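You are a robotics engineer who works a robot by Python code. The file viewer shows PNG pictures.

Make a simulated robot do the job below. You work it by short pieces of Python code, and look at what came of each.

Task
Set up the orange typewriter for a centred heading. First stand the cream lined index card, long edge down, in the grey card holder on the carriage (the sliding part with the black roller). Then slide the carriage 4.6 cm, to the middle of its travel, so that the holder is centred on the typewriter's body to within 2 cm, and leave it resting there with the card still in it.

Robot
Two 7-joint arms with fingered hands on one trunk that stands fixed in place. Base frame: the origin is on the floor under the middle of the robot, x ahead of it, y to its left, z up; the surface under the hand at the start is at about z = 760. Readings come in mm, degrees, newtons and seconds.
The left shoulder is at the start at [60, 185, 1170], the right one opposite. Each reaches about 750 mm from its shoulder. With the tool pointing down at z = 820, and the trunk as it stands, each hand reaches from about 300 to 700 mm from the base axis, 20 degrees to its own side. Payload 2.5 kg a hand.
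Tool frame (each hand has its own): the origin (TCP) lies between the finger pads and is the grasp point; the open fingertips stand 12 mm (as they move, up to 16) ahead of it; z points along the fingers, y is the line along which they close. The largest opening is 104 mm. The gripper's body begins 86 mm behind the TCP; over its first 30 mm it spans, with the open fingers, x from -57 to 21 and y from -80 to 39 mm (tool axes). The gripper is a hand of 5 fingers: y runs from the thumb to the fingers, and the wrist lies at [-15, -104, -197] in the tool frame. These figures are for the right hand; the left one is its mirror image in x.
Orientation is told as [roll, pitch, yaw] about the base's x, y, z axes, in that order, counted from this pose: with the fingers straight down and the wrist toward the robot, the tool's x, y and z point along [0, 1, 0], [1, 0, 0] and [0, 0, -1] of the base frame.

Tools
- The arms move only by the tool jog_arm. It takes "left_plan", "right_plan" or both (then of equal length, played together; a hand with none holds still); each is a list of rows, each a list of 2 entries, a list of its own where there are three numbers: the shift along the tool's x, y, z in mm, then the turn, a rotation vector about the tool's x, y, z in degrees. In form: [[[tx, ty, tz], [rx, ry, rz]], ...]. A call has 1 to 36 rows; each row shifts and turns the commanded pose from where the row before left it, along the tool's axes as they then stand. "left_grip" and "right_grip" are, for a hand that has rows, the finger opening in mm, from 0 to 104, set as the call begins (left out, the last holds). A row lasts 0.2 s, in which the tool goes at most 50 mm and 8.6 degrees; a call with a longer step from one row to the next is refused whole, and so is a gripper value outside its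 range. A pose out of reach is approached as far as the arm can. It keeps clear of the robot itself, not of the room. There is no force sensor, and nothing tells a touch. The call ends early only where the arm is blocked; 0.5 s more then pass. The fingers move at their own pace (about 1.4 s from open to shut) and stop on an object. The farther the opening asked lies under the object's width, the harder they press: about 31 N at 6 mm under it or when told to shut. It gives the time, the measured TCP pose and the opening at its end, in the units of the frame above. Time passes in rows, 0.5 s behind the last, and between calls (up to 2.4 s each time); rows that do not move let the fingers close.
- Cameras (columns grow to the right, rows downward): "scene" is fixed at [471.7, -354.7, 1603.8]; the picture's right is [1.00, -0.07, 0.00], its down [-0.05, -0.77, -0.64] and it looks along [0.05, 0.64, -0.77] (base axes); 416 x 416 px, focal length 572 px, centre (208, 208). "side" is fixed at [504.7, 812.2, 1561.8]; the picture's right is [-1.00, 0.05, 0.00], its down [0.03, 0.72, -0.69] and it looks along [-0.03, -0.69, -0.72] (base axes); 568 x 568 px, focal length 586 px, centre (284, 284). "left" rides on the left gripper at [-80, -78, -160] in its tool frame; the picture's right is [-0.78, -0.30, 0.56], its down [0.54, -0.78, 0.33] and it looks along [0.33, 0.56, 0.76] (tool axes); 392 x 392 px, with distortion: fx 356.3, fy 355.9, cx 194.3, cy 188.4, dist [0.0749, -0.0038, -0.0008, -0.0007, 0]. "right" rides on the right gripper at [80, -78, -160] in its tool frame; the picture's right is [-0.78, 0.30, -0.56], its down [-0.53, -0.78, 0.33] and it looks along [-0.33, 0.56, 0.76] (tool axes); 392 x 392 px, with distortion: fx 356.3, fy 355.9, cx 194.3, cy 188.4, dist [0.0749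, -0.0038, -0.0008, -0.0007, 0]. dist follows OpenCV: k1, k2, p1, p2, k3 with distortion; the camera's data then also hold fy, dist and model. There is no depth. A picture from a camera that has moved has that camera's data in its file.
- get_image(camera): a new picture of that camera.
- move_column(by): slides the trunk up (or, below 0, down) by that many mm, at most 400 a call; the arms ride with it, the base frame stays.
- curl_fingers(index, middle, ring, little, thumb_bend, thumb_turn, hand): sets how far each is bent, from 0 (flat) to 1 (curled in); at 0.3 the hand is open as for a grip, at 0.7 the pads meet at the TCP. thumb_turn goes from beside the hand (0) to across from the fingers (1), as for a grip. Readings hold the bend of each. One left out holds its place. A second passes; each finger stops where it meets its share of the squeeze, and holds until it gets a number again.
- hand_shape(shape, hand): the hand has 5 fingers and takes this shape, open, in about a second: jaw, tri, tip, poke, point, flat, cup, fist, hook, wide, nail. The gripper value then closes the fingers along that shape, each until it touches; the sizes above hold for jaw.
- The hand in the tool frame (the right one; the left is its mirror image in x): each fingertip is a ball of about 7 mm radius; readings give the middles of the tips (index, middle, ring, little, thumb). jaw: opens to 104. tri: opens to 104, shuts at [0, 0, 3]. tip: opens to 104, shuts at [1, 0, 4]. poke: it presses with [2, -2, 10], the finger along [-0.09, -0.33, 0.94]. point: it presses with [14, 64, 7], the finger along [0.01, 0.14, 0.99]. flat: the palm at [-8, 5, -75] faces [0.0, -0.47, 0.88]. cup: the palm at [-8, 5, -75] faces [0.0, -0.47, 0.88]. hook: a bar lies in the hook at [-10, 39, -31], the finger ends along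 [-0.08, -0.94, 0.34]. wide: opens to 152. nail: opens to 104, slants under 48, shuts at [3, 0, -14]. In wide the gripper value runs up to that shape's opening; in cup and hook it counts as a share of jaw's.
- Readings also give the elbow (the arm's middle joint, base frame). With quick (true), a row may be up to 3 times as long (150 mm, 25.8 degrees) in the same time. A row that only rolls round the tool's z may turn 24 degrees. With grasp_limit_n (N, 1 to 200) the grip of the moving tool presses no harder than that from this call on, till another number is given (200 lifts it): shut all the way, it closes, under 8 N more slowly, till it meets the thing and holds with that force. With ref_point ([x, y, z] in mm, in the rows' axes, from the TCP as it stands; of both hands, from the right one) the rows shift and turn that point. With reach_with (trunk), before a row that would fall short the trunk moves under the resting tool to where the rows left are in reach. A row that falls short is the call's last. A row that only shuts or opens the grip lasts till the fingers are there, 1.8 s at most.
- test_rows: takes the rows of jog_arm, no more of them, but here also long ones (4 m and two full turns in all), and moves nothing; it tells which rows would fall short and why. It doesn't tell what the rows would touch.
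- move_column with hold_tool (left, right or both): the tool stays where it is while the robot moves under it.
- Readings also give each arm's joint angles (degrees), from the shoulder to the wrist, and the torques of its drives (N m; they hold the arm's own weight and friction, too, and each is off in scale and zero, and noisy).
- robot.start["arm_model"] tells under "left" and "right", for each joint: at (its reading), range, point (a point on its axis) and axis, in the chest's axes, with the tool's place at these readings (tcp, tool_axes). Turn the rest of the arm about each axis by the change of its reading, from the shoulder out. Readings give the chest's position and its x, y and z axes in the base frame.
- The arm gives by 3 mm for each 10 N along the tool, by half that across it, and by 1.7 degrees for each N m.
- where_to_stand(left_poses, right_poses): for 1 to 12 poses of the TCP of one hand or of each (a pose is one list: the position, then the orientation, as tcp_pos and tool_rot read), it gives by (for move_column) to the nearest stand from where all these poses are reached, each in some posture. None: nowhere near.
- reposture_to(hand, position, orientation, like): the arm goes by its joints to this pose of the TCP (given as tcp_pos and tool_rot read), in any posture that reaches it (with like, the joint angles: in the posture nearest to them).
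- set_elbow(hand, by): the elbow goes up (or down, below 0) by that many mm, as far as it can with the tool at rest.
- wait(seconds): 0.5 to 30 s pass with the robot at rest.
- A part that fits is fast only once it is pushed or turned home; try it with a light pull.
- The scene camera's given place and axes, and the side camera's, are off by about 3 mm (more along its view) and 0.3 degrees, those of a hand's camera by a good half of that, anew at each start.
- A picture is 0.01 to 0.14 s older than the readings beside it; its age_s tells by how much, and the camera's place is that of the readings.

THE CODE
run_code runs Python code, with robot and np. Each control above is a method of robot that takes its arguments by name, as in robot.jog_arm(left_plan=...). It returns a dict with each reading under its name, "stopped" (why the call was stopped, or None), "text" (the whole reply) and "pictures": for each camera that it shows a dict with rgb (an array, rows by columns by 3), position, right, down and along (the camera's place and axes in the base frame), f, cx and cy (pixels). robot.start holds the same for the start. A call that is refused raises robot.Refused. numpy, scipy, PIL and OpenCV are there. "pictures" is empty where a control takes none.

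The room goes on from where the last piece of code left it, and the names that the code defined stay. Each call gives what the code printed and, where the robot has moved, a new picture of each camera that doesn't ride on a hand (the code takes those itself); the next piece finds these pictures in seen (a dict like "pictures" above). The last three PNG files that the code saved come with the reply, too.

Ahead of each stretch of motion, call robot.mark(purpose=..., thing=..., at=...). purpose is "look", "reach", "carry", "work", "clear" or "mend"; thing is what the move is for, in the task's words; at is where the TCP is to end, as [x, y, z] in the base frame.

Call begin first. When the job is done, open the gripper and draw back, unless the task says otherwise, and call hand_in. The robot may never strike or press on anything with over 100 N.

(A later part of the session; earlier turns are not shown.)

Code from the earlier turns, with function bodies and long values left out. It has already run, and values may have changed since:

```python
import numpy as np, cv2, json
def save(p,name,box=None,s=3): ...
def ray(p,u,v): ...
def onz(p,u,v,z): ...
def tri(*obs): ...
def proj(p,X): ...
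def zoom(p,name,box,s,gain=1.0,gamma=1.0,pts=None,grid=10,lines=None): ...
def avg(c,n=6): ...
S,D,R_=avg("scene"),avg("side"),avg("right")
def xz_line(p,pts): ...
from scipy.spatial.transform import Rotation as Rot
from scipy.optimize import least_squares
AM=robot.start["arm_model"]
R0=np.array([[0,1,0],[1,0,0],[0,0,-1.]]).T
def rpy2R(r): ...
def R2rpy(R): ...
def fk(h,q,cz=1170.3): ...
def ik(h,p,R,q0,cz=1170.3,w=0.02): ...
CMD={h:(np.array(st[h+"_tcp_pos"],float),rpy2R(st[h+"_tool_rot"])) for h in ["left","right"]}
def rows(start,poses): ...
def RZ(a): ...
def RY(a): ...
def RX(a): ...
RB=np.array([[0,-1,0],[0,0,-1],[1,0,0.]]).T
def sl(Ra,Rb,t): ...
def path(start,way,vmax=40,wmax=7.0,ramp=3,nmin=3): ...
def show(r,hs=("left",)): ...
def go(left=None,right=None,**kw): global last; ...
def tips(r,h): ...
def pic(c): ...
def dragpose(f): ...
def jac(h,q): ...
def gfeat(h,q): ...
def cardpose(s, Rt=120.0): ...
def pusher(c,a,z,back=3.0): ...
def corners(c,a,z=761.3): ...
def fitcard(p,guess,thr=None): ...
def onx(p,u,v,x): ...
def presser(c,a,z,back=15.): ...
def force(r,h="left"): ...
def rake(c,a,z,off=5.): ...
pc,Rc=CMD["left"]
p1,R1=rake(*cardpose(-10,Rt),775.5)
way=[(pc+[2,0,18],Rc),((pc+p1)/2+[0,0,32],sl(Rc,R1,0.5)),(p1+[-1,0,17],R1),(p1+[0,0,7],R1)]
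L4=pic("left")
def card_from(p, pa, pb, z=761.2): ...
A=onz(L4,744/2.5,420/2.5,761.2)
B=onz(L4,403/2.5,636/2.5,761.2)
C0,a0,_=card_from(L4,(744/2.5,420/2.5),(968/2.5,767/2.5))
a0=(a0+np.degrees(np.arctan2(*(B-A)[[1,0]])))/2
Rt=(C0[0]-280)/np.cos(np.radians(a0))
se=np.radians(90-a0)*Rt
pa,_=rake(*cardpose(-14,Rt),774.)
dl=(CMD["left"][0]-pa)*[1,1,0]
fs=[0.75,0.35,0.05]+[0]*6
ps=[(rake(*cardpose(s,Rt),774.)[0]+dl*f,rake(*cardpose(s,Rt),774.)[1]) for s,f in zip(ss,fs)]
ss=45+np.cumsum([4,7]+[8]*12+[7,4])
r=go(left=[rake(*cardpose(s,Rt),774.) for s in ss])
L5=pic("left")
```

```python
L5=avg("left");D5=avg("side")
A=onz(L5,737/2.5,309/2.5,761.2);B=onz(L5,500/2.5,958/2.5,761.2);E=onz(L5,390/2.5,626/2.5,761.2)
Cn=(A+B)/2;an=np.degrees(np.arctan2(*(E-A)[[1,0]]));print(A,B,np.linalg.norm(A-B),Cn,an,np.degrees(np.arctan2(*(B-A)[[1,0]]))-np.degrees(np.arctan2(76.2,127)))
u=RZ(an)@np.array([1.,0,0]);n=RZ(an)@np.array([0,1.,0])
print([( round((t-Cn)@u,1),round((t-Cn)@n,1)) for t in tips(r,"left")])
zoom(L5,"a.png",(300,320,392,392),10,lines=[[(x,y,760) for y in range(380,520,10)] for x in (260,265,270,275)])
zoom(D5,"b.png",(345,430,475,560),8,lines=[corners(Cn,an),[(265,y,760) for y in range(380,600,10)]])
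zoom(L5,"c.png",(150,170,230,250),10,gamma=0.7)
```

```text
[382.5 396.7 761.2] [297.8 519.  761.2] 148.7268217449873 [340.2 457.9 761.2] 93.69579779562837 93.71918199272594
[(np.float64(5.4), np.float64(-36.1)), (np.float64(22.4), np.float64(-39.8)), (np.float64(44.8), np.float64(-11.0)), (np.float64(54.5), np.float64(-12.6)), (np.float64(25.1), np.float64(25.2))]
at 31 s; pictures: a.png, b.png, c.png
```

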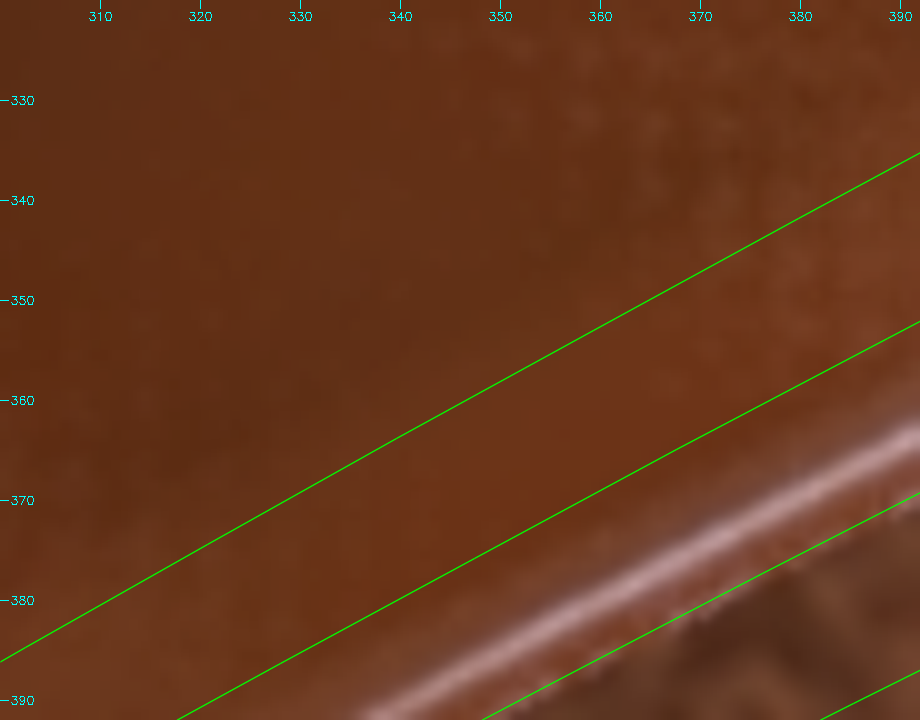

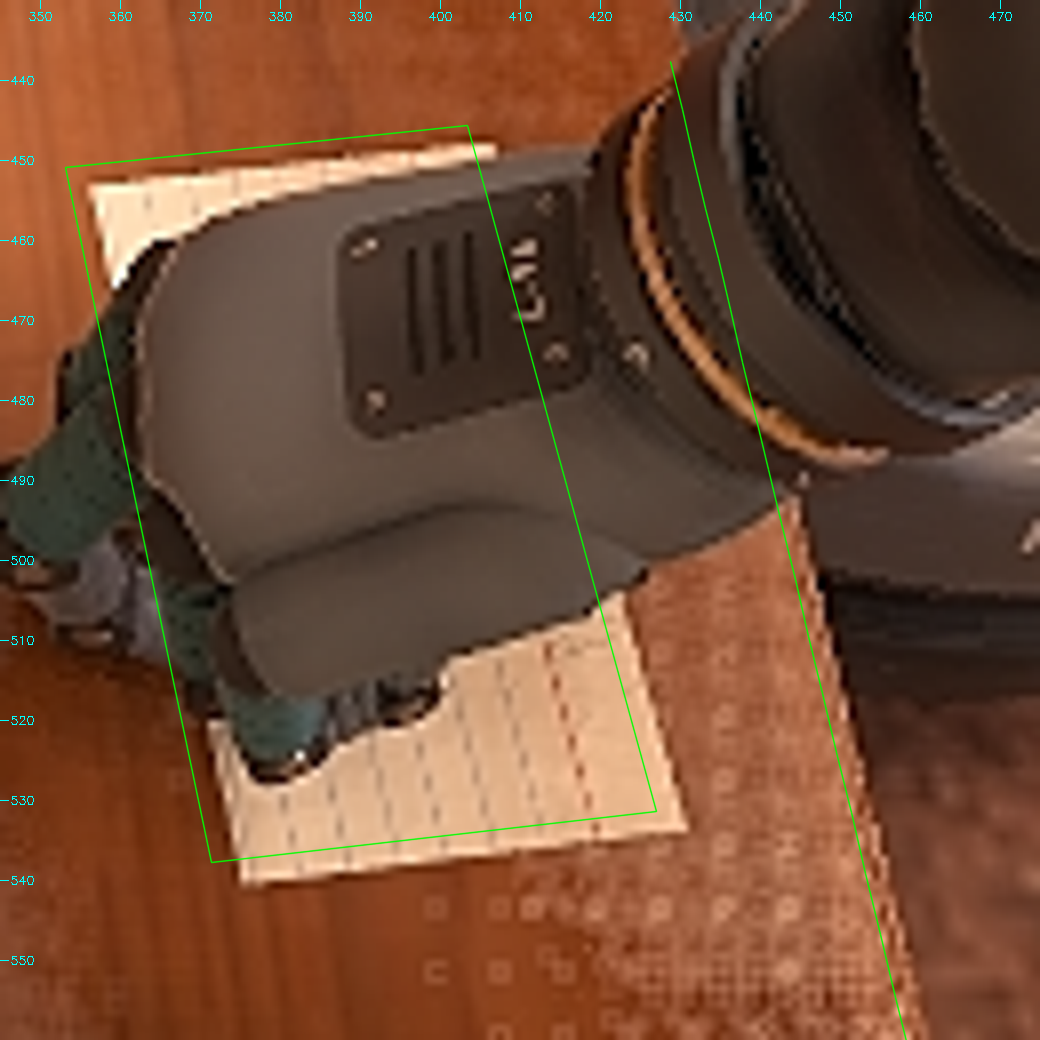

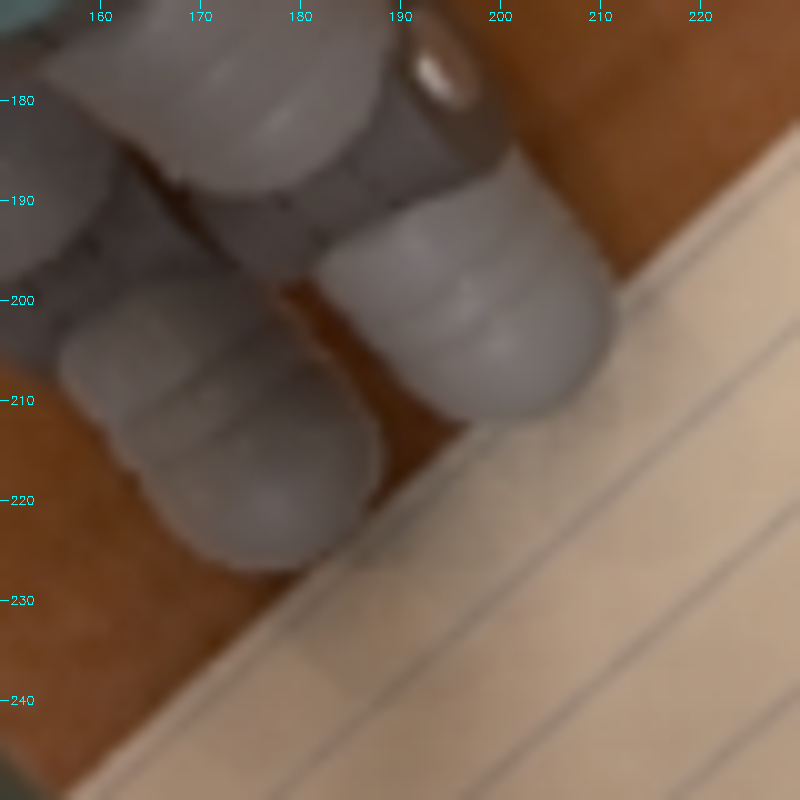

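```python
robot.mark(purpose="work",thing="cream lined index card",at=[277.,457.,774.])
def rk(x,y,yaw=0,z=774.): return (np.array([x,y,z]),RZ(yaw)@R0@RX(8))
ps=[rk(346,473,-4.5),rk(349,466,-2.5),rk(349,459,-0.5),rk(345,457)]+[rk(x,457) for x in (338,330,322,314,306,298,292,288)]
r=go(left=ps);print(tips(r,"left"),force(r))
L5=avg("left",4);zoom(L5,"a.png",(0,0,392,392),2.5,grid=50,lines=[[(265,y,760) for y in range(360,640,10)]])
```

```text
t 33.9 stopped None chest [3.8, 1.3, 1174.0]
left tcp [289.6, 458.1, 775.7] [-0.2, 7.2, 0.1] w 49.6 | cmd [288. 457. 774.] [0. 8. 0.]
  tips [[-7.9, 32.2, 3.7], [8.6, 32.1, 3.2], [25.9, -7.2, -54.9], [35.7, -8.0, -61.1], [0.3, -32.8, 3.7]] bend [0.51, 0.51, 0.95, 0.96, 0.51, 1.0]
  q [-24.5, 103.8, -39.4, 98.3, 94.0, 4.7, 6.8] tau [2.37, 7.04, 0.14, -1.33, -0.13, -0.43, 0.02] elbow [93.9, 454.3, 1215.4]
[[321.1 450.2 768. ]
 [321.  466.7 768.5]
 [289.3 484.2 831. ]
 [289.2 494.  837.2]
 [256.6 458.3 776.1]] [ 0.5 -2.3  8.1]
at 34 s; pictures: scene, side, a.png
```

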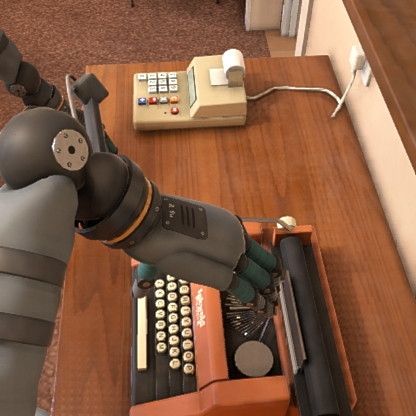

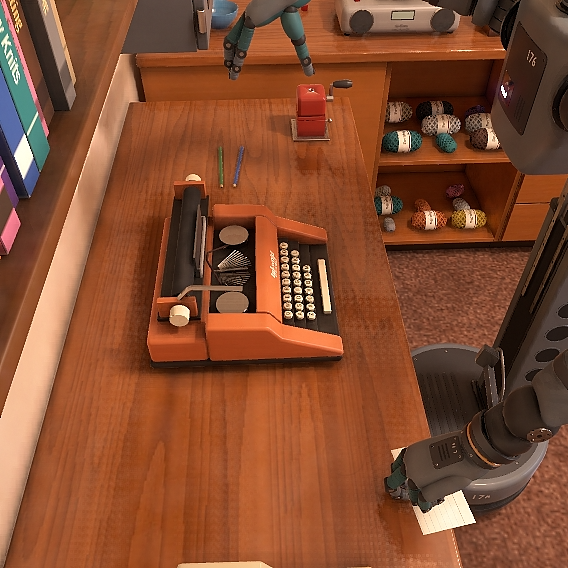

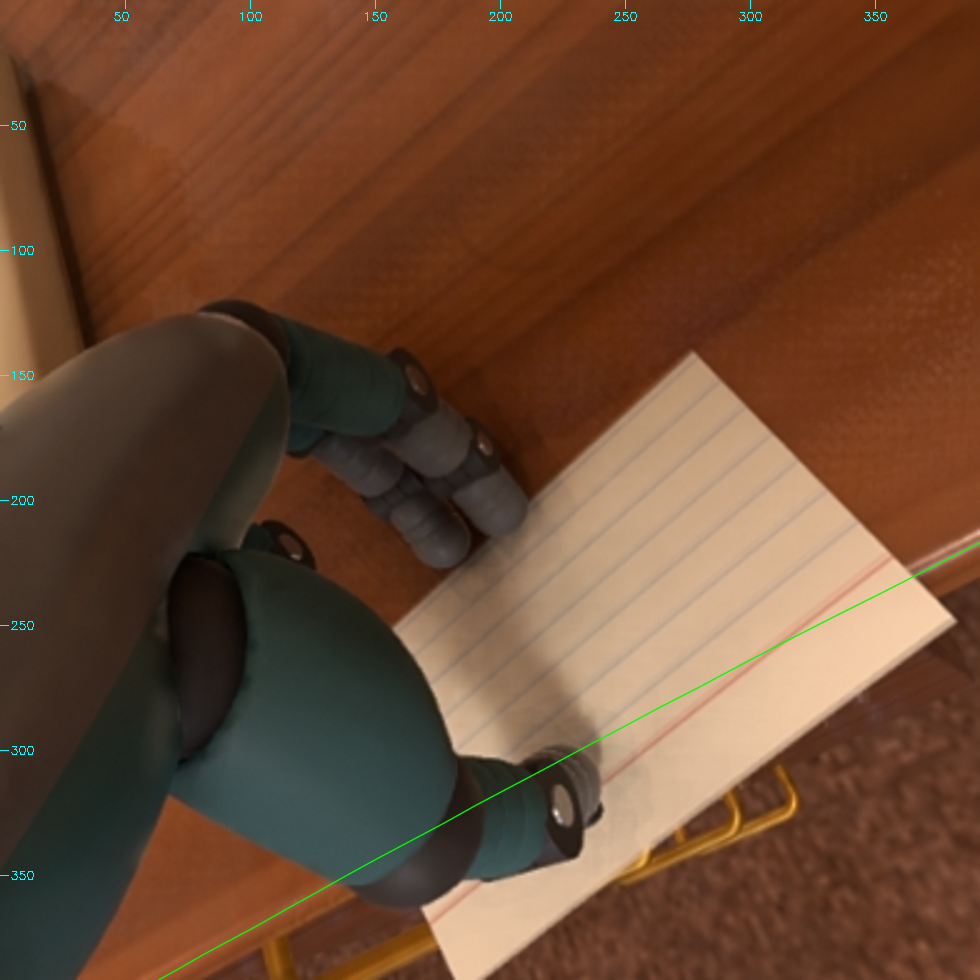

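```python
A=onz(L5,693/2.5,351/2.5,761.2);B=onz(L5,957/2.5,621/2.5,761.2);E=onz(L5,394/2.5,629/2.5,761.2);F=onz(L5,478/2.5,979/2.5,761.2)
an=np.degrees(np.arctan2(*(E-A)[[1,0]]));an2=np.degrees(np.arctan2(*(F-B)[[1,0]]))
u=RZ(an)@np.array([1.,0,0]);n=RZ(an)@np.array([0,1.,0]);Cn=(A+B)/2+63.5*u
print(A,B,np.linalg.norm(A-B),Cn,an,an2);print(corners(Cn,an))
print([( round((t-Cn)@u,1),round((t-Cn)@n,1)) for t in tips(r,"left")])
print("cam",L5["position"])
for nm,px in [("h1 base",(279,938)),("h1 bar",(295,972)),("h1 bar b",(430,938)),("h2 base",(780,767)),("h2 bar",(795,805)),("h2 bar b",(622,882)),("h3 base",(730,793)),("h3 bar",(737,830)),("bottom of top?",(700*1.33,655)),("drawer bottom",(975,668))]:
    print(nm,[onx(L5,px[0]/2.5,px[1]/2.5,x) for x in (250,265,280,295)])
zoom(L5,"a.png",(0,180,392,392),3,gamma=0.7,grid=20)
D5=avg("side");zoom(D5,"b.png",(380,430,500,568),8,lines=[corners(Cn,an),[(265,y,760) for y in range(380,600,10)]])
S5=avg("scene");zoom(S5,"c.png",(0,40,160,416),3,gamma=0.7,grid=20)
```

```text
[330.1 395.7 761.2] [254.6 382.2 761.2] 76.64788236908153 [280.9 451.4 761.2] 100.38398905695296 99.81100671579597
[[329.8 395.8 761.3]
 [254.9 382.1 761.3]
 [232.  507.  761.3]
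 [306.9 520.7 761.3]
 [329.8 395.8 761.3]]
[(np.float64(-8.4), np.float64(-39.3)), (np.float64(7.9), np.float64(-42.2)), (np.float64(30.7), np.float64(-14.1)), (np.float64(40.4), np.float64(-15.9)), (np.float64(11.2), np.float64(22.7))]
cam [232.8 379.3 945.8]
h1 base [array([250. , 490.5, 828. ]), array([265. , 587.5, 725.2]), array([280. , 684.6, 622.5]), array([295. , 781.6, 519.7])]
h1 bar [array([250. , 538.7, 774.5]), array([265. , 677.7, 625.2]), array([280. , 816.6, 475.8]), array([295. , 955.6, 326.5])]
h1 bar b [array([250. , 568.4, 681.8]), array([265. , 733.3, 451.6]), array([280. , 898.2, 221.3]), array([ 295. , 1063.1,   -8.9])]
h2 base [array([250. , 440.6, 688.3]), array([265. , 494. , 463.7]), array([280. , 547.4, 239.1]), array([295. , 600.8,  14.5])]
h2 bar [array([250. , 519.8, 367.6]), array([ 265. ,  642.3, -136.7]), array([ 280. ,  764.8, -641. ]), array([  295. ,   887.4, -1145.3])]
h2 bar b [array([250. , 627. , 400.1]), array([265. , 842.9, -75.7]), array([ 280. , 1058.9, -551.6]), array([  295. ,  1274.9, -1027.4])]
h3 base [array([250. , 458.7, 679.8]), array([265. , 527.9, 447.7]), array([280. , 597.2, 215.7]), array([295. , 666.4, -16.3])]
h3 bar [array([250. , 552.7, 385.9]), array([ 265. ,  703.9, -102.3]), array([ 280. ,  855.1, -590.6]), array([  295. ,  1006.4, -1078.9])]
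bottom of top? [array([250. , 388.4, 775. ]), array([265. , 396.3, 626. ]), array([280. , 404.2, 477. ]), array([295. , 412.1, 328.1])]
drawer bottom [array([250. , 385.5, 713.7]), array([265. , 390.9, 511.4]), array([280. , 396.3, 309. ]), array([295. , 401.7, 106.6])]
at 34 s; pictures: a.png, b.png, c.png
```

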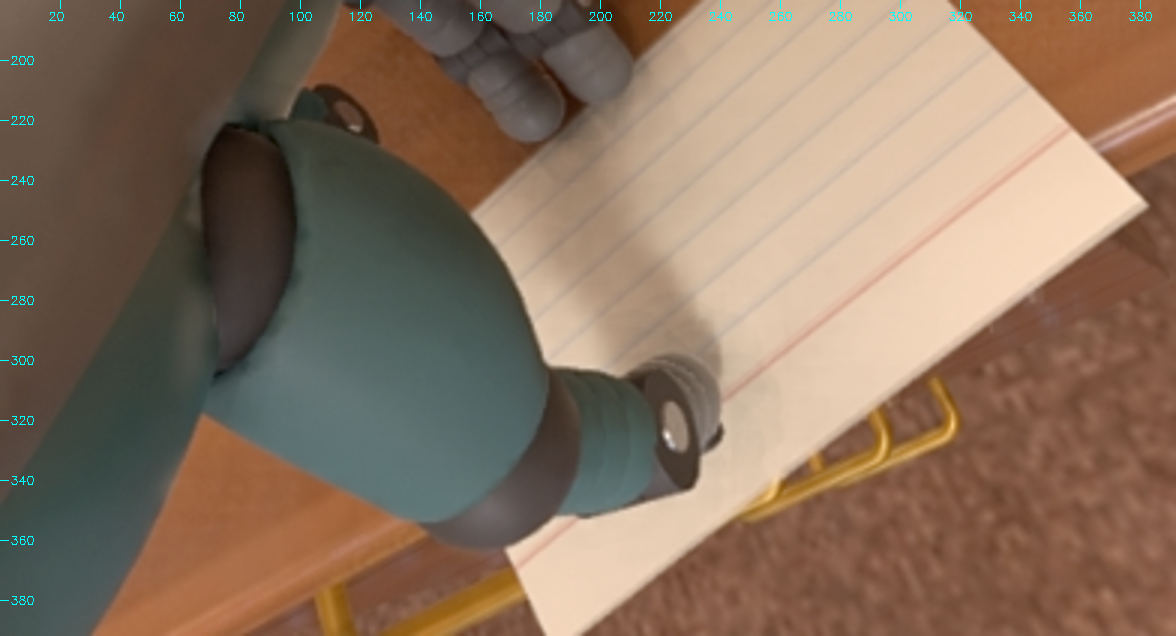

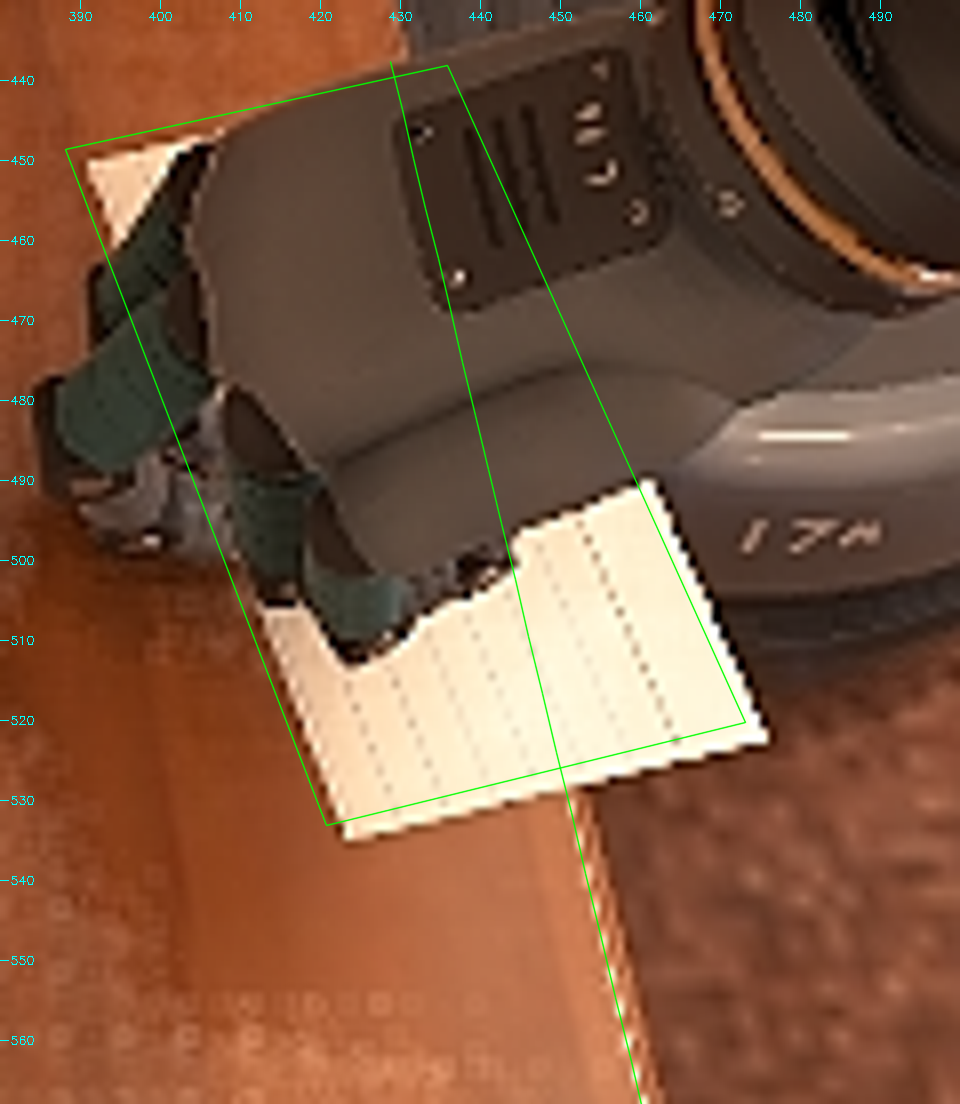

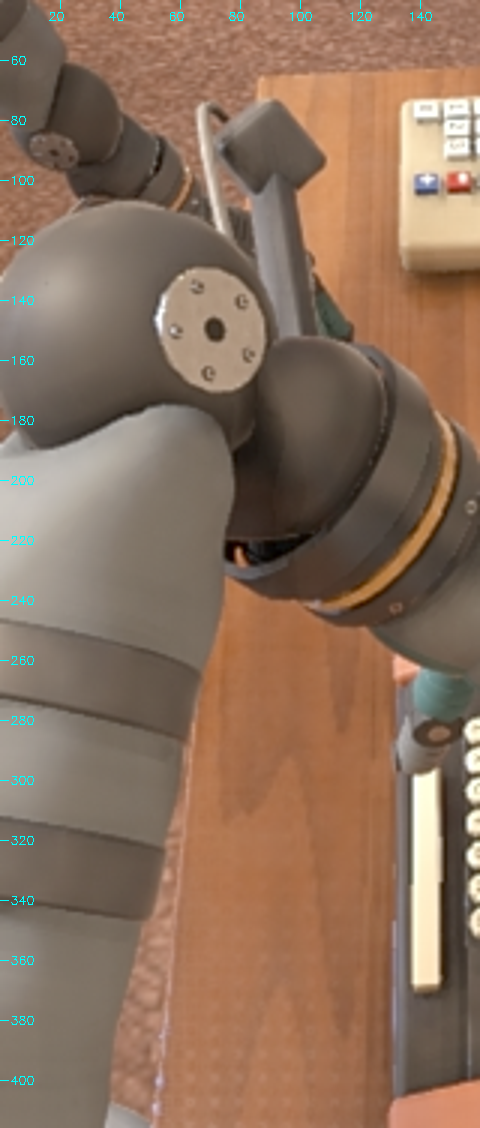

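```python
r=go(left=[rk(285.5,456),rk(282.5,455),rk(281,454.5),rk(281,454.5),rk(284,454.5,0,775),rk(288,454.5,0,779),rk(289,454.5,0,790)]);print(tips(r,"left"),force(r))
L5=avg("left",4);zoom(L5,"a.png",(0,0,392,392),2.5,grid=50,lines=[[(265,y,760) for y in range(360,640,10)],corners(Cn-[7,0,0],an)])
```

```text
t 35.9 stopped None chest [4.5, 1.7, 1171.2]
left tcp [287.6, 455.4, 788.7] [-0.2, 8.0, 0.2] w 49.7 | cmd [289.  454.5 790. ] [0. 8. 0.]
  tips [[-9.2, 31.1, 4.1], [8.6, 32.1, 3.2], [25.9, -7.2, -54.9], [35.7, -8.0, -61.1], [0.3, -32.8, 3.7]] bend [0.51, 0.51, 0.95, 0.96, 0.51, 1.0]
  q [-24.4, 108.4, -41.2, 101.2, 92.2, 6.1, 11.8] tau [4.29, 7.8, 2.28, -2.06, -0.07, 0.5, 0.07] elbow [104.2, 445.3, 1231.5]
[[317.9 446.3 780.3]
 [318.9 464.1 781. ]
 [288.  481.5 844. ]
 [288.  491.3 850.2]
 [254.6 455.6 789.6]] [-4.  -2.8  7.1]
at 36 s; pictures: scene, side, a.png
```

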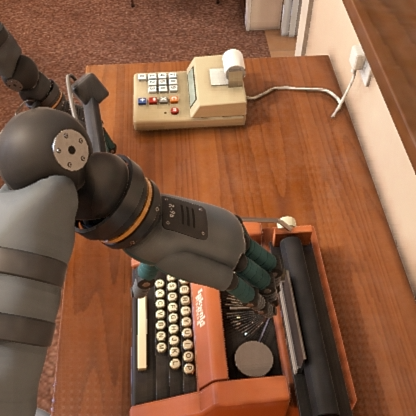

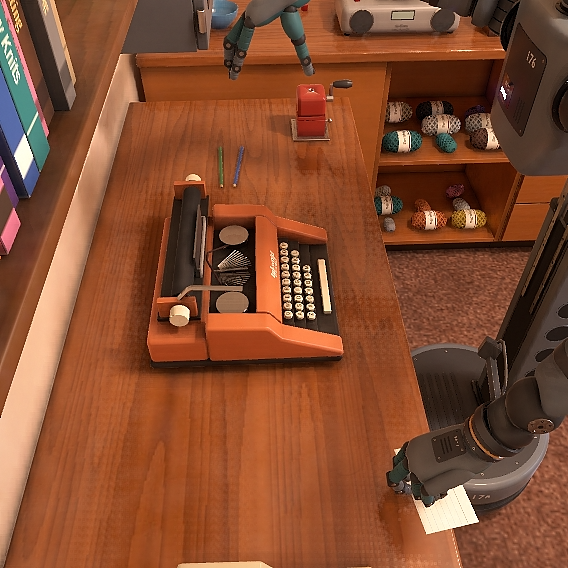

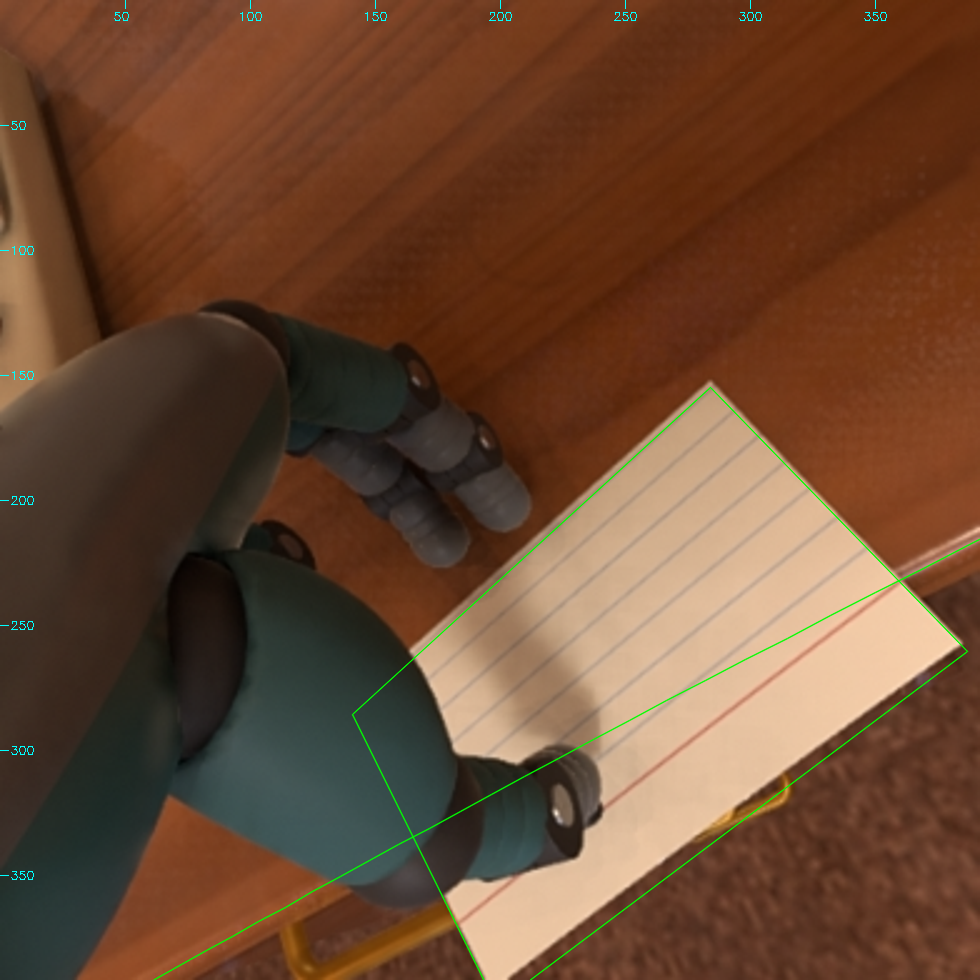

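```python
A=onz(L5,711/2.5,381/2.5,761.2);B=onz(L5,962/2.5,644/2.5,761.2);E=onz(L5,411/2.5,652/2.5,761.2);F=onz(L5,503/2.5,979/2.5,761.2)
an=(np.degrees(np.arctan2(*(E-A)[[1,0]]))+np.degrees(np.arctan2(*(F-B)[[1,0]])))/2
u=RZ(an)@np.array([1.,0,0]);n=RZ(an)@np.array([0,1.,0]);Cn=(A+B)/2+63.5*u
print(A,B,np.linalg.norm(A-B),Cn,an);print(corners(Cn,an))
print("edge",onz(L5,930/2.5,560/2.5,759.5),onz(L5,975/2.5,538/2.5,759.5))
G=Cn+5*u+(38.1-11)*n;G[2]=761.0;RG=RZ(an-90)@RB;print("grip",G)
pre=G+30*n
pc,Rc=CMD["left"]
Rm=Rot.from_rotvec(-np.array([1,0,-1])/np.sqrt(2)*np.radians(90)).as_matrix()@R0;Rm=RZ(5)@Rm
way=[(np.array([275,453,812.]),sl(Rc,Rm,0.35)),(np.array([232,448,822.]),Rm),(np.array([192,442,792.]),sl(Rm,RG,0.6)),(G+52*n+[0,0,4],sl(Rm,RG,0.93)),(pre,RG)]
ps=path(CMD["left"],way,vmax=25,wmax=8.2,ramp=2);print(len(ps))
print(robot.test_rows(left_plan=rows(CMD["left"],ps+[(G,RG)]))["text"])
pts=np.array([[-9,32,4],[9,32,4],[0,-33,3],[-9,44,-30],[9,44,-30],[36,10,-35],[50,20,-60]])
for p,R in ps: W=p+pts@R.T;i=np.argmin(W[:,2]);print(p,W[i],W[:,0].max().round())
```

```text
[324.1 394.9 761.2] [249.4 382.1 761.2] 75.83856249254313 [276.  451.1 761.2] 99.76409248944009
[[324.3 395.  761.3]
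 [249.2 382.1 761.3]
 [227.7 507.2 761.3]
 [302.8 520.2 761.3]
 [324.3 395.  761.3]]
edge [265.9 378.1 759.5] [265.7 369.2 759.5]
grip [248.4 451.4 761. ]
25
every row is in reach
left fingertips at the last pose, as now bent (base frame): [[248.0, 460.0, 729.0], [251.0, 442.0, 728.0], [196.0, 417.0, 767.0], [192.0, 405.0, 768.0], [249.0, 451.0, 793.0]]
[288.  454.4 792.4] [318.9 464.3 783.8] 336.0
[285.5 454.1 798.1] [315.4 466.2 789.1] 333.0
[282.2 453.8 804.3] [310.8 468.2 794.4] 329.0
[278.5 453.4 809.2] [305.6 469.9 798.3] 324.0
[274.5 452.9 812.3] [299.8 471.3 800.2] 318.0
[269.9 452.4 814.4] [293.2 472.3 801.1] 310.0
[264.6 451.9 816.4] [286.  473.  801.5] 301.0
[259.  451.2 818.1] [278.2 473.2 801.7] 291.0
[253.  450.5 819.6] [270.  472.9 801.4] 282.0
[246.8 449.8 820.7] [261.7 472.3 800.8] 274.0
[240.6 449.1 821.5] [253.4 471.1 799.8] 266.0
[234.6 448.3 822. ] [245.3 469.6 798.4] 258.0
[228.5 447.5 821.7] [237.4 467.5 796.3] 250.0
[221.4 446.5 819.6] [228.6 464.9 792.5] 241.0
[213.7 445.4 815.9] [219.4 461.7 787.3] 231.0
[206.2 444.2 811.1] [133.9 463.  780.6] 221.0
[199.6 443.2 805.6] [176.  478.  771.8] 212.0
[194.8 442.4 799.8] [168.3 471.3 762.6] 205.0
[192.2 442.  794.1] [163.7 464.3 754. ] 201.0
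[192.1 442.  788.3] [162.1 457.3 746. ] 199.0
[192.7 442.1 781.1] [162.1 450.2 737.3] 198.0
[194.1 442.2 773.3] [163.6 442.9 728.7] 198.0
[196.5 442.5 766.2] [166.9 435.9 721.5] 201.0
[210.5 444.9 762.1] [182.  432.7 717.9] 216.0
[218.9 446.4 761. ] [187.8 450.1 717. ] 224.0
at 36 s; pictures: scene, side
```

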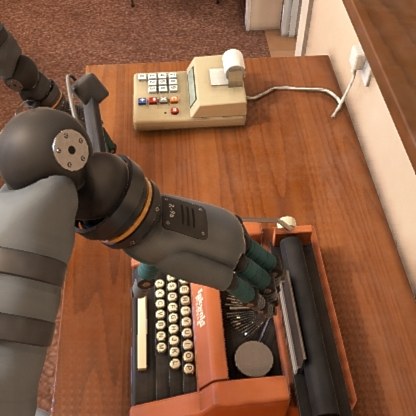

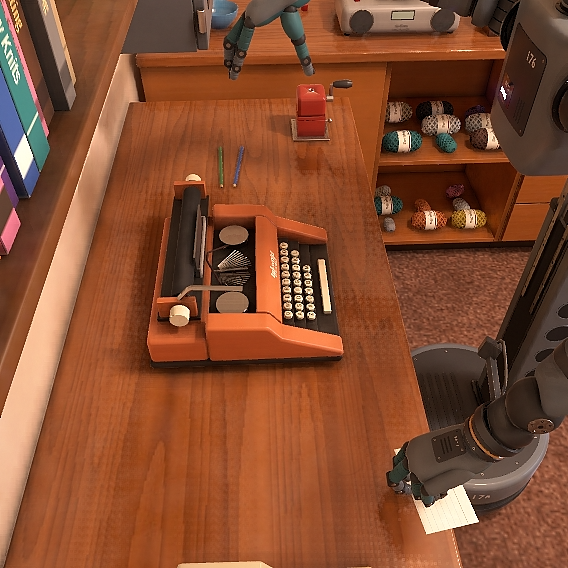

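```python
swing=ps
Hc=np.array([618.,38.,0])
carry=[(G+[0,0,40],RG),(np.array([270,430,880.]),sl(Rm,RG,0.7)),(np.array([360,350,950.]),Rm),(np.array([480,200,1010.]),sl(R0,Rm,0.4)),(np.array([585,70,1000.]),R0),(np.array([612,38,960.]),R0),(np.array([618,38,912.]),R0)]
print(robot.test_rows(left_plan=rows(CMD["left"],swing+[(G,RG)]+carry))["text"])
Rr0=rpy2R(robot.start["right_tool_rot"])
RT=dict(position=[80,-78,-160.],f=356.3,fy=355.9,cx=194.3,cy=188.4,dist=L5["dist"])
for k in ["right","down","along"]: RT[k]=Rr0.T@np.array(R_[k])
hold=np.array([[621.7,-32,893],[614,-32,866],[621.7,108,893],[614,108,866],[645,-141,866]])
for roll in (40,55,70):
  for yaw in (0,15,30):
    for pit in (0,-15,-30):
        R=RZ(yaw)@RX(roll)@RY(pit)@R0
        p=np.array([645,-141-30,866.])-R@np.array([6,7,4.])
        w=p+R@np.array([-15,-104,-197.]);d=np.linalg.norm(w-[59,-185,1170])
        if d<505: print(roll,yaw,pit,"z",R[:,2].round(2),"wrist",w.round(),round(d),"cam",(p+R@RT["position"]).round(),proj(RT,(hold-p)@R).round().tolist())
```

```text
left hand would fall short: row 30, 31, 32, 33 (row 30: joint 2, 5 at its end (1 is at the shoulder); short by 69.0 mm and 19.0 degrees; another posture of the arm reaches the last pose; with reach_with the robot looks for a place from which the rows are in reach)
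left fingertips at the last pose, as now bent (base frame): [[647.0, 29.0, 908.0], [648.0, 47.0, 908.0], [608.0, 63.0, 967.0], [607.0, 74.0, 973.0], [583.0, 38.0, 909.0]]
40 0 -15 z [ 0.3  0.6 -0.7] wrist [ 486. -293.  979.] 480 cam [ 520. -202. 1018.] [[-120.0, 216.0], [-100.0, 263.0], [-406.0, 194.0], [-364.0, 242.0], [126.0, 234.0]]
40 0 -30 z [ 0.5  0.6 -0.7] wrist [ 448. -263.  943.] 457 cam [ 489. -178.  990.] [[-151.0, 235.0], [-135.0, 294.0], [-577.0, 251.0], [-536.0, 317.0], [124.0, 241.0]]
40 15 -30 z [ 0.3  0.7 -0.7] wrist [ 479. -311.  943.] 494 cam [ 497. -218.  990.] [[-94.0, 191.0], [-86.0, 241.0], [-314.0, 164.0], [-298.0, 212.0], [128.0, 232.0]]
55 0 -15 z [ 0.3  0.8 -0.6] wrist [ 486. -319.  944.] 501 cam [ 520. -240. 1005.] [[-82.0, 262.0], [-56.0, 301.0], [-260.0, 280.0], [-227.0, 313.0], [130.0, 243.0]]
55 0 -30 z [ 0.5  0.7 -0.5] wrist [ 448. -280.  917.] 474 cam [ 489. -210.  984.] [[-117.0, 297.0], [-90.0, 345.0], [-396.0, 368.0], [-358.0, 413.0], [127.0, 252.0]]
70 0 -30 z [ 0.5  0.8 -0.3] wrist [ 448. -290.  887.] 493 cam [ 489. -239.  970.] [[-71.0, 344.0], [-38.0, 383.0], [-251.0, 437.0], [-216.0, 470.0], [134.0, 261.0]]
at 36 s; pictures: scene, side
```

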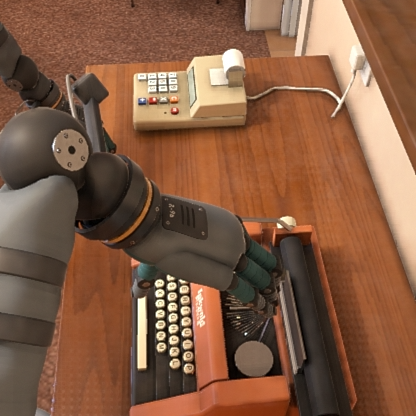

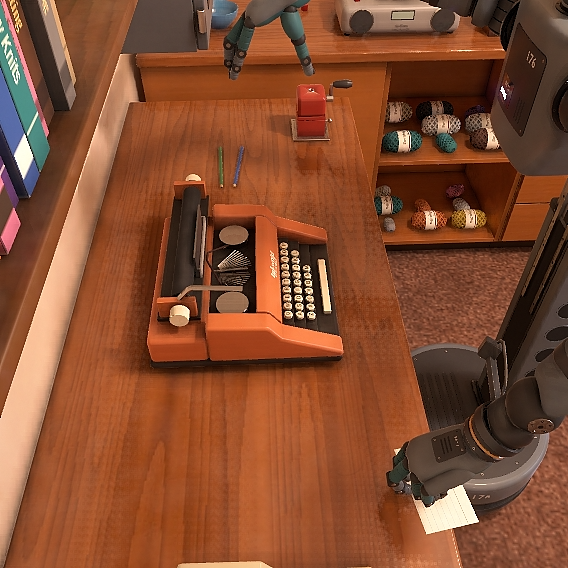

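```python
t=robot.test_rows(left_plan=rows(CMD["left"],swing));print({k:v for k,v in t.items() if k!="pictures"})
def track(h,poses,q,verbose=True,w=0.05):
    for p,R in poses:
        q,e=ik(h,np.array(p,float),R,np.array(q,float),w=w)
        if verbose: print(np.round(p),q.round(),round(e,1),fk(h,q)[2][3].round())
    return q
qn=last["left_joint angles"]
track("left",swing[1::2]+[(G,RG)]+carry,qn)
Y90=RZ(90)@R0
way2=[(np.array([282,453,808.]),sl(Rc,Y90,0.4)),(np.array([258,450,818.]),RZ(85)@R0),(np.array([205,444,808.]),sl(RZ(85)@R0,RG,0.45)),(G+52*n+[0,0,6],sl(RZ(85)@R0,RG,0.9)),(pre,RG)]
sw2=path(CMD["left"],way2,vmax=25,wmax=8.2,ramp=2);print(len(sw2))
print(robot.test_rows(left_plan=rows(CMD["left"],sw2[:-1]+[(G,RG)]+carry))["text"])
track("left",sw2[1::2]+[(G,RG)]+carry,qn)
```

```text
{'stopped': None, 'text': 'every row is in reach\nleft fingertips at the last pose, as now bent (base frame): [[219.0, 455.0, 729.0], [222.0, 437.0, 728.0], [166.0, 412.0, 767.0], [162.0, 400.0, 768.0], [219.0, 446.0, 793.0]]', 'every row is in reach': '', 'left fingertips at the last pose, as now bent (base frame)': [[219.0, 455.0, 729.0], [222.0, 437.0, 728.0], [166.0, 412.0, 767.0], [162.0, 400.0, 768.0], [219.0, 446.0, 793.0]]}
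[286. 454. 798.] [-34. 114. -40. 100.  81.  16.  37.] 0.2 [ 128.  436. 1245.]
[279. 453. 809.] [-36. 117. -44.  98.  78.  27.  58.] 0.1 [ 135.  433. 1250.]
[270. 452. 814.] [-37. 115. -49.  97.  78.  35.  72.] 0.0 [ 131.  436. 1244.]
[259. 451. 818.] [-36. 113. -54.  97.  80.  42.  83.] 0.0 [ 122.  440. 1236.]
[247. 450. 821.] [-36. 110. -58.  97.  83.  48.  93.] 0.0 [ 113.  445. 1226.]
[235. 448. 822.] [-36. 107. -62.  97.  86.  54. 103.] 0.0 [ 103.  449. 1214.]
[221. 447. 820.] [-37. 103. -64.  97.  89.  59. 113.] 0.0 [  91.  453. 1198.]
[206. 444. 811.] [-37.  97. -66.  97.  91.  63. 123.] 0.0 [  76.  455. 1178.]
[195. 442. 800.] [-38.  92. -66.  96.  93.  65. 133.] 0.0 [  60.  456. 1157.]
[192. 442. 788.] [-37.  87. -65.  96.  96.  65. 143.] 0.0 [  48.  454. 1141.]
[194. 442. 773.] [-36.  83. -64.  97.  99.  64. 153.] 0.0 [  38.  451. 1125.]
[210. 445. 762.] [-33.  81. -61.  98. 104.  60. 161.] 0.0 [  36.  449. 1116.]
[248. 451. 761.] [-29.  82. -58.  98. 107.  54. 161.] 0.0 [  42.  450. 1116.]
[248. 451. 801.] [-31.  91. -61. 107. 111.  59. 161.] 0.0 [  62.  455. 1156.]
[270. 430. 880.] [-31. 111. -65. 120. 108.  63. 145.] 0.0 [ 108.  444. 1234.]
[360. 350. 950.] [-32. 144. -48. 128. 110.  46. 107.] 0.1 [ 181.  356. 1342.]
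[ 480.  200. 1010.] [-29. 144.  10. 118.  70. -21. 119.] 0.3 [ 183.  341. 1354.]
[ 585.   70. 1000.] [-63. 144.  56.  97.  70. -42.  74.] 53.9 [ 268.  330. 1264.]
[612.  38. 960.] [-63. 144.  50.  99.  61. -31.  84.] 96.6 [ 268.  331. 1262.]
[618.  38. 912.] [-63. 144.  44. 100.  52. -26.  93.] 118.6 [ 268.  333. 1260.]
28
left hand would fall short: row 7, 8, 9, 10, 11, 12, 13, 14, 15, 32, 33, 34, 35 (row 7: joint 2, 5 at its end (1 is at the shoulder); short by 2.0 mm and 4.0 degrees; another posture of the arm reaches the last pose; with reach_with the robot looks for a place from which the rows are in reach)
left fingertips at the last pose, as now bent (base frame): [[646.0, 29.0, 908.0], [647.0, 47.0, 908.0], [608.0, 63.0, 967.0], [607.0, 74.0, 973.0], [582.0, 38.0, 909.0]]
[288. 454. 796.] [-42. 120. -35. 106. 122.  19.   2.] 0.2 [ 156.  424. 1254.]
[285. 453. 804.] [-49. 130. -35. 113. 146.  30.   2.] 0.1 [ 193.  400. 1266.]
[280. 453. 810.] [-59. 144. -34. 119. 161.  39.  18.] 0.2 [ 249.  354. 1263.]
[274. 452. 814.] [-59. 144. -37. 120. 161.  38.  31.] 25.4 [ 249.  353. 1265.]
[265. 451. 817.] [-58. 144. -39. 120. 161.  34.  45.] 45.0 [ 247.  354. 1269.]
[253. 449. 818.] [-58. 144. -40. 120. 161.  29.  61.] 46.2 [ 245.  354. 1271.]
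[235. 447. 816.] [-58. 144. -41. 123. 161.  30.  76.] 24.9 [ 247.  354. 1268.]
[218. 446. 813.] [-58. 140. -41. 127. 161.  36.  85.] 0.0 [ 235.  370. 1262.]
[206. 444. 809.] [-48. 125. -50. 124. 143.  38.  97.] 0.1 [ 173.  415. 1256.]
[202. 444. 803.] [-43. 115. -57. 120. 127.  43. 115.] 0.1 [ 135.  437. 1235.]
[200. 443. 790.] [-42. 105. -59. 114. 117.  48. 130.] 0.1 [ 103.  450. 1203.]
[198. 443. 776.] [-41.  95. -58. 107. 110.  53. 143.] 0.0 [  71.  456. 1168.]
[199. 443. 765.] [-40.  85. -57. 102. 105.  58. 155.] 0.0 [  43.  453. 1134.]
[219. 446. 761.] [-37.  81. -55.  98. 105.  58. 162.] 0.0 [  33.  449. 1116.]
[248. 451. 761.] [-34.  81. -53.  98. 107.  53. 160.] 0.0 [  38.  450. 1116.]
[248. 451. 801.] [-36.  91. -55. 107. 111.  59. 161.] 0.0 [  63.  455. 1156.]
[270. 430. 880.] [-36. 112. -61. 120. 109.  65. 146.] 0.0 [ 117.  442. 1233.]
[360. 350. 950.] [-32. 144. -48. 128. 110.  46. 107.] 0.1 [ 181.  356. 1342.]
[ 480.  200. 1010.] [-29. 144.  10. 118.  70. -21. 119.] 0.3 [ 183.  341. 1354.]
[ 585.   70. 1000.] [-63. 144.  56.  97.  70. -42.  74.] 53.9 [ 268.  330. 1264.]
[612.  38. 960.] [-63. 144.  50.  99.  61. -31.  84.] 96.6 [ 268.  331. 1262.]
[618.  38. 912.] [-63. 144.  44. 100.  52. -26.  93.] 118.6 [ 268.  333. 1260.]
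at 36 s; pictures: scene, side
```

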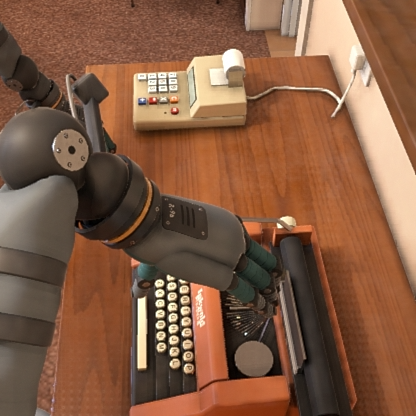

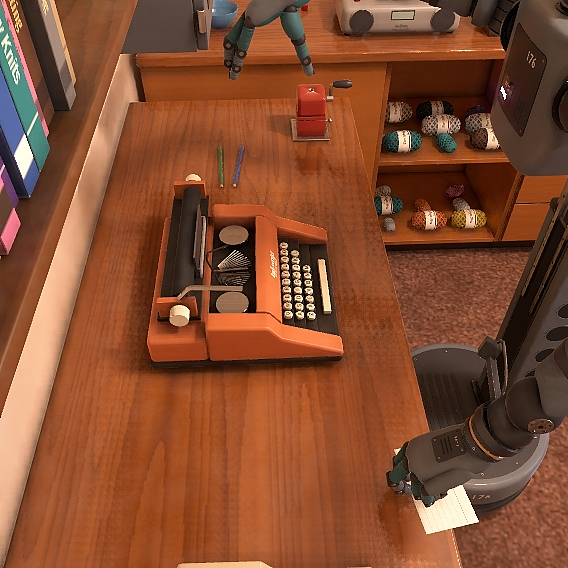

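```python
def ik_elbow(h,p,R,q0,ez):
    rg=np.array(AM[h]["range"])
    def f(q):
        pp,RR,pts=fk(h,q);return np.r_[pp-p,np.degrees(Rot.from_matrix(RR@R.T).as_rotvec())*3,0.3*(pts[3][2]-ez),0.01*(q-q0)]
    s=least_squares(f,np.clip(q0,rg[:,0]+3.1,rg[:,1]-3.1),bounds=(rg[:,0]+3,rg[:,1]-3));return s.x,np.linalg.norm(s.fun[:7])
q=np.array(qn);qs={}
for ez in range(1220,930,-30):
    q,e=ik_elbow("left",*CMD["left"],q,ez);qs[ez]=q;print(ez,q.round(),round(e,1),fk("left",q)[2][3].round())
for ez in (1100,1010):
    print(ez);track("left",swing[1::3]+[(G,RG)]+carry,qs[ez])
```

```text
1220 [-12. 105. -47. 101.  93.  -1.   7.] 0.0 [  84.  450. 1220.]
1190 [ 41. 100. -89. 101.  85. -13.   5.] 0.1 [  43.  455. 1190.]
1160 [  88.  103. -127.  101.   81.  -23.    1.] 0.0 [  14.  452. 1160.]
1130 [ 110.  109. -141.  101.   78.  -31.   -2.] 0.0 [  -6.  445. 1130.]
1100 [ 119.  114. -144.  101.   75.  -38.   -5.] 3.1 [ -20.  436. 1107.]
1070 [ 129.  122. -144.  102.   72.  -46.  -10.] 7.4 [ -35.  420. 1074.]
1040 [ 140.  131. -144.  101.   66.  -57.  -16.] 5.5 [ -36.  397. 1032.]
1010 [ 146.  135. -144.  101.   62.  -63.  -18.] 0.5 [ -28.  384. 1009.]
980 [ 154.  142. -141.  101.   57.  -71.  -23.] 0.0 [-18. 362. 980.]
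950 [ 156.  144. -140.  100.   55.  -74.  -25.] 6.4 [-11. 354. 971.]
1100
[286. 454. 798.] [ 120.  117. -142.  100.   80.  -40.   -3.] 0.0 [ -28.  432. 1102.]
[274. 453. 812.] [ 120.  124. -137.   98.   90.  -43.    4.] 0.0 [ -54.  416. 1087.]
[259. 451. 818.] [ 120.  132. -134.   97.   98.  -43.   14.] 0.0 [ -82.  395. 1073.]
[241. 449. 822.] [ 118.  141. -133.   97.  105.  -42.   25.] 0.0 [-110.  368. 1064.]
[221. 447. 820.] [ 112.  144. -136.   97.  120.  -33.   32.] 0.0 [-130.  355. 1079.]
[200. 443. 806.] [ 106.  144. -144.   97.  146.  -26.   30.] 4.6 [-139.  353. 1096.]
[192. 442. 788.] [ 104.  144. -144.   99.  139.  -24.   59.] 30.0 [-142.  353. 1104.]
[197. 443. 766.] [ 105.  144. -144.  103.  120.  -21.  103.] 51.3 [-141.  353. 1101.]
[248. 451. 761.] [ 117.  144. -144.  102.   97.  -26.  132.] 52.0 [-123.  353. 1061.]
[248. 451. 801.] [ 110.  144. -144.  110.   93.  -16.  139.] 29.6 [-134.  353. 1083.]
[270. 430. 880.] [ 103.  144. -138.  120.   90.  -12.  120.] 0.1 [-142.  355. 1108.]
[360. 350. 950.] [ 102.  120. -117.  128.   70.  -36.  105.] 0.1 [ -57.  427. 1135.]
[ 480.  200. 1010.] [ 112.   67. -112.  118.   66.  -58.   96.] 0.1 [ 176.  426. 1210.]
[ 585.   70. 1000.] [ 106.   22. -109.   78.   74.  -60.   63.] 0.1 [ 308.  271. 1233.]
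[612.  38. 960.] [  99.   13. -110.   64.   73.  -56.   61.] 0.0 [ 325.  226. 1204.]
[618.  38. 912.] [  93.   10. -112.   59.   70.  -51.   62.] 0.0 [ 328.  216. 1177.]
1010
[286. 454. 798.] [ 146.  137. -140.  100.   65.  -65.  -13.] 0.0 [ -31.  380. 1005.]
[274. 453. 812.] [ 146.  142. -132.   98.   72.  -69.   -1.] 0.0 [-43. 364. 995.]
[259. 451. 818.] [ 137.  144. -129.   97.   82.  -62.   14.] 0.0 [ -73.  356. 1008.]
[241. 449. 822.] [ 123.  144. -131.   97.   99.  -47.   27.] 0.1 [-109.  356. 1045.]
[221. 447. 820.] [ 112.  144. -136.   97.  120.  -33.   32.] 0.1 [-130.  355. 1079.]
[200. 443. 806.] [ 106.  144. -144.   97.  146.  -26.   30.] 4.6 [-139.  353. 1096.]
[192. 442. 788.] [ 104.  144. -144.   99.  139.  -24.   59.] 30.0 [-142.  353. 1104.]
[197. 443. 766.] [ 105.  144. -144.  103.  120.  -21.  103.] 51.3 [-141.  353. 1101.]
[248. 451. 761.] [ 117.  144. -144.  102.   97.  -26.  132.] 52.0 [-123.  353. 1061.]
[248. 451. 801.] [ 110.  144. -144.  110.   93.  -16.  139.] 29.6 [-134.  353. 1083.]
[270. 430. 880.] [ 103.  144. -138.  120.   90.  -12.  120.] 0.1 [-142.  355. 1108.]
[360. 350. 950.] [ 102.  120. -117.  128.   70.  -36.  105.] 0.1 [ -57.  427. 1135.]
[ 480.  200. 1010.] [ 112.   67. -112.  118.   66.  -58.   96.] 0.1 [ 176.  426. 1210.]
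[ 585.   70. 1000.] [ 106.   22. -109.   78.   74.  -60.   63.] 0.1 [ 308.  271. 1233.]
[612.  38. 960.] [  99.   13. -110.   64.   73.  -56.   61.] 0.0 [ 325.  226. 1204.]
[618.  38. 912.] [  93.   10. -112.   59.   70.  -51.   62.] 0.0 [ 328.  216. 1177.]
at 36 s; pictures: none, as the robot has not moved
```

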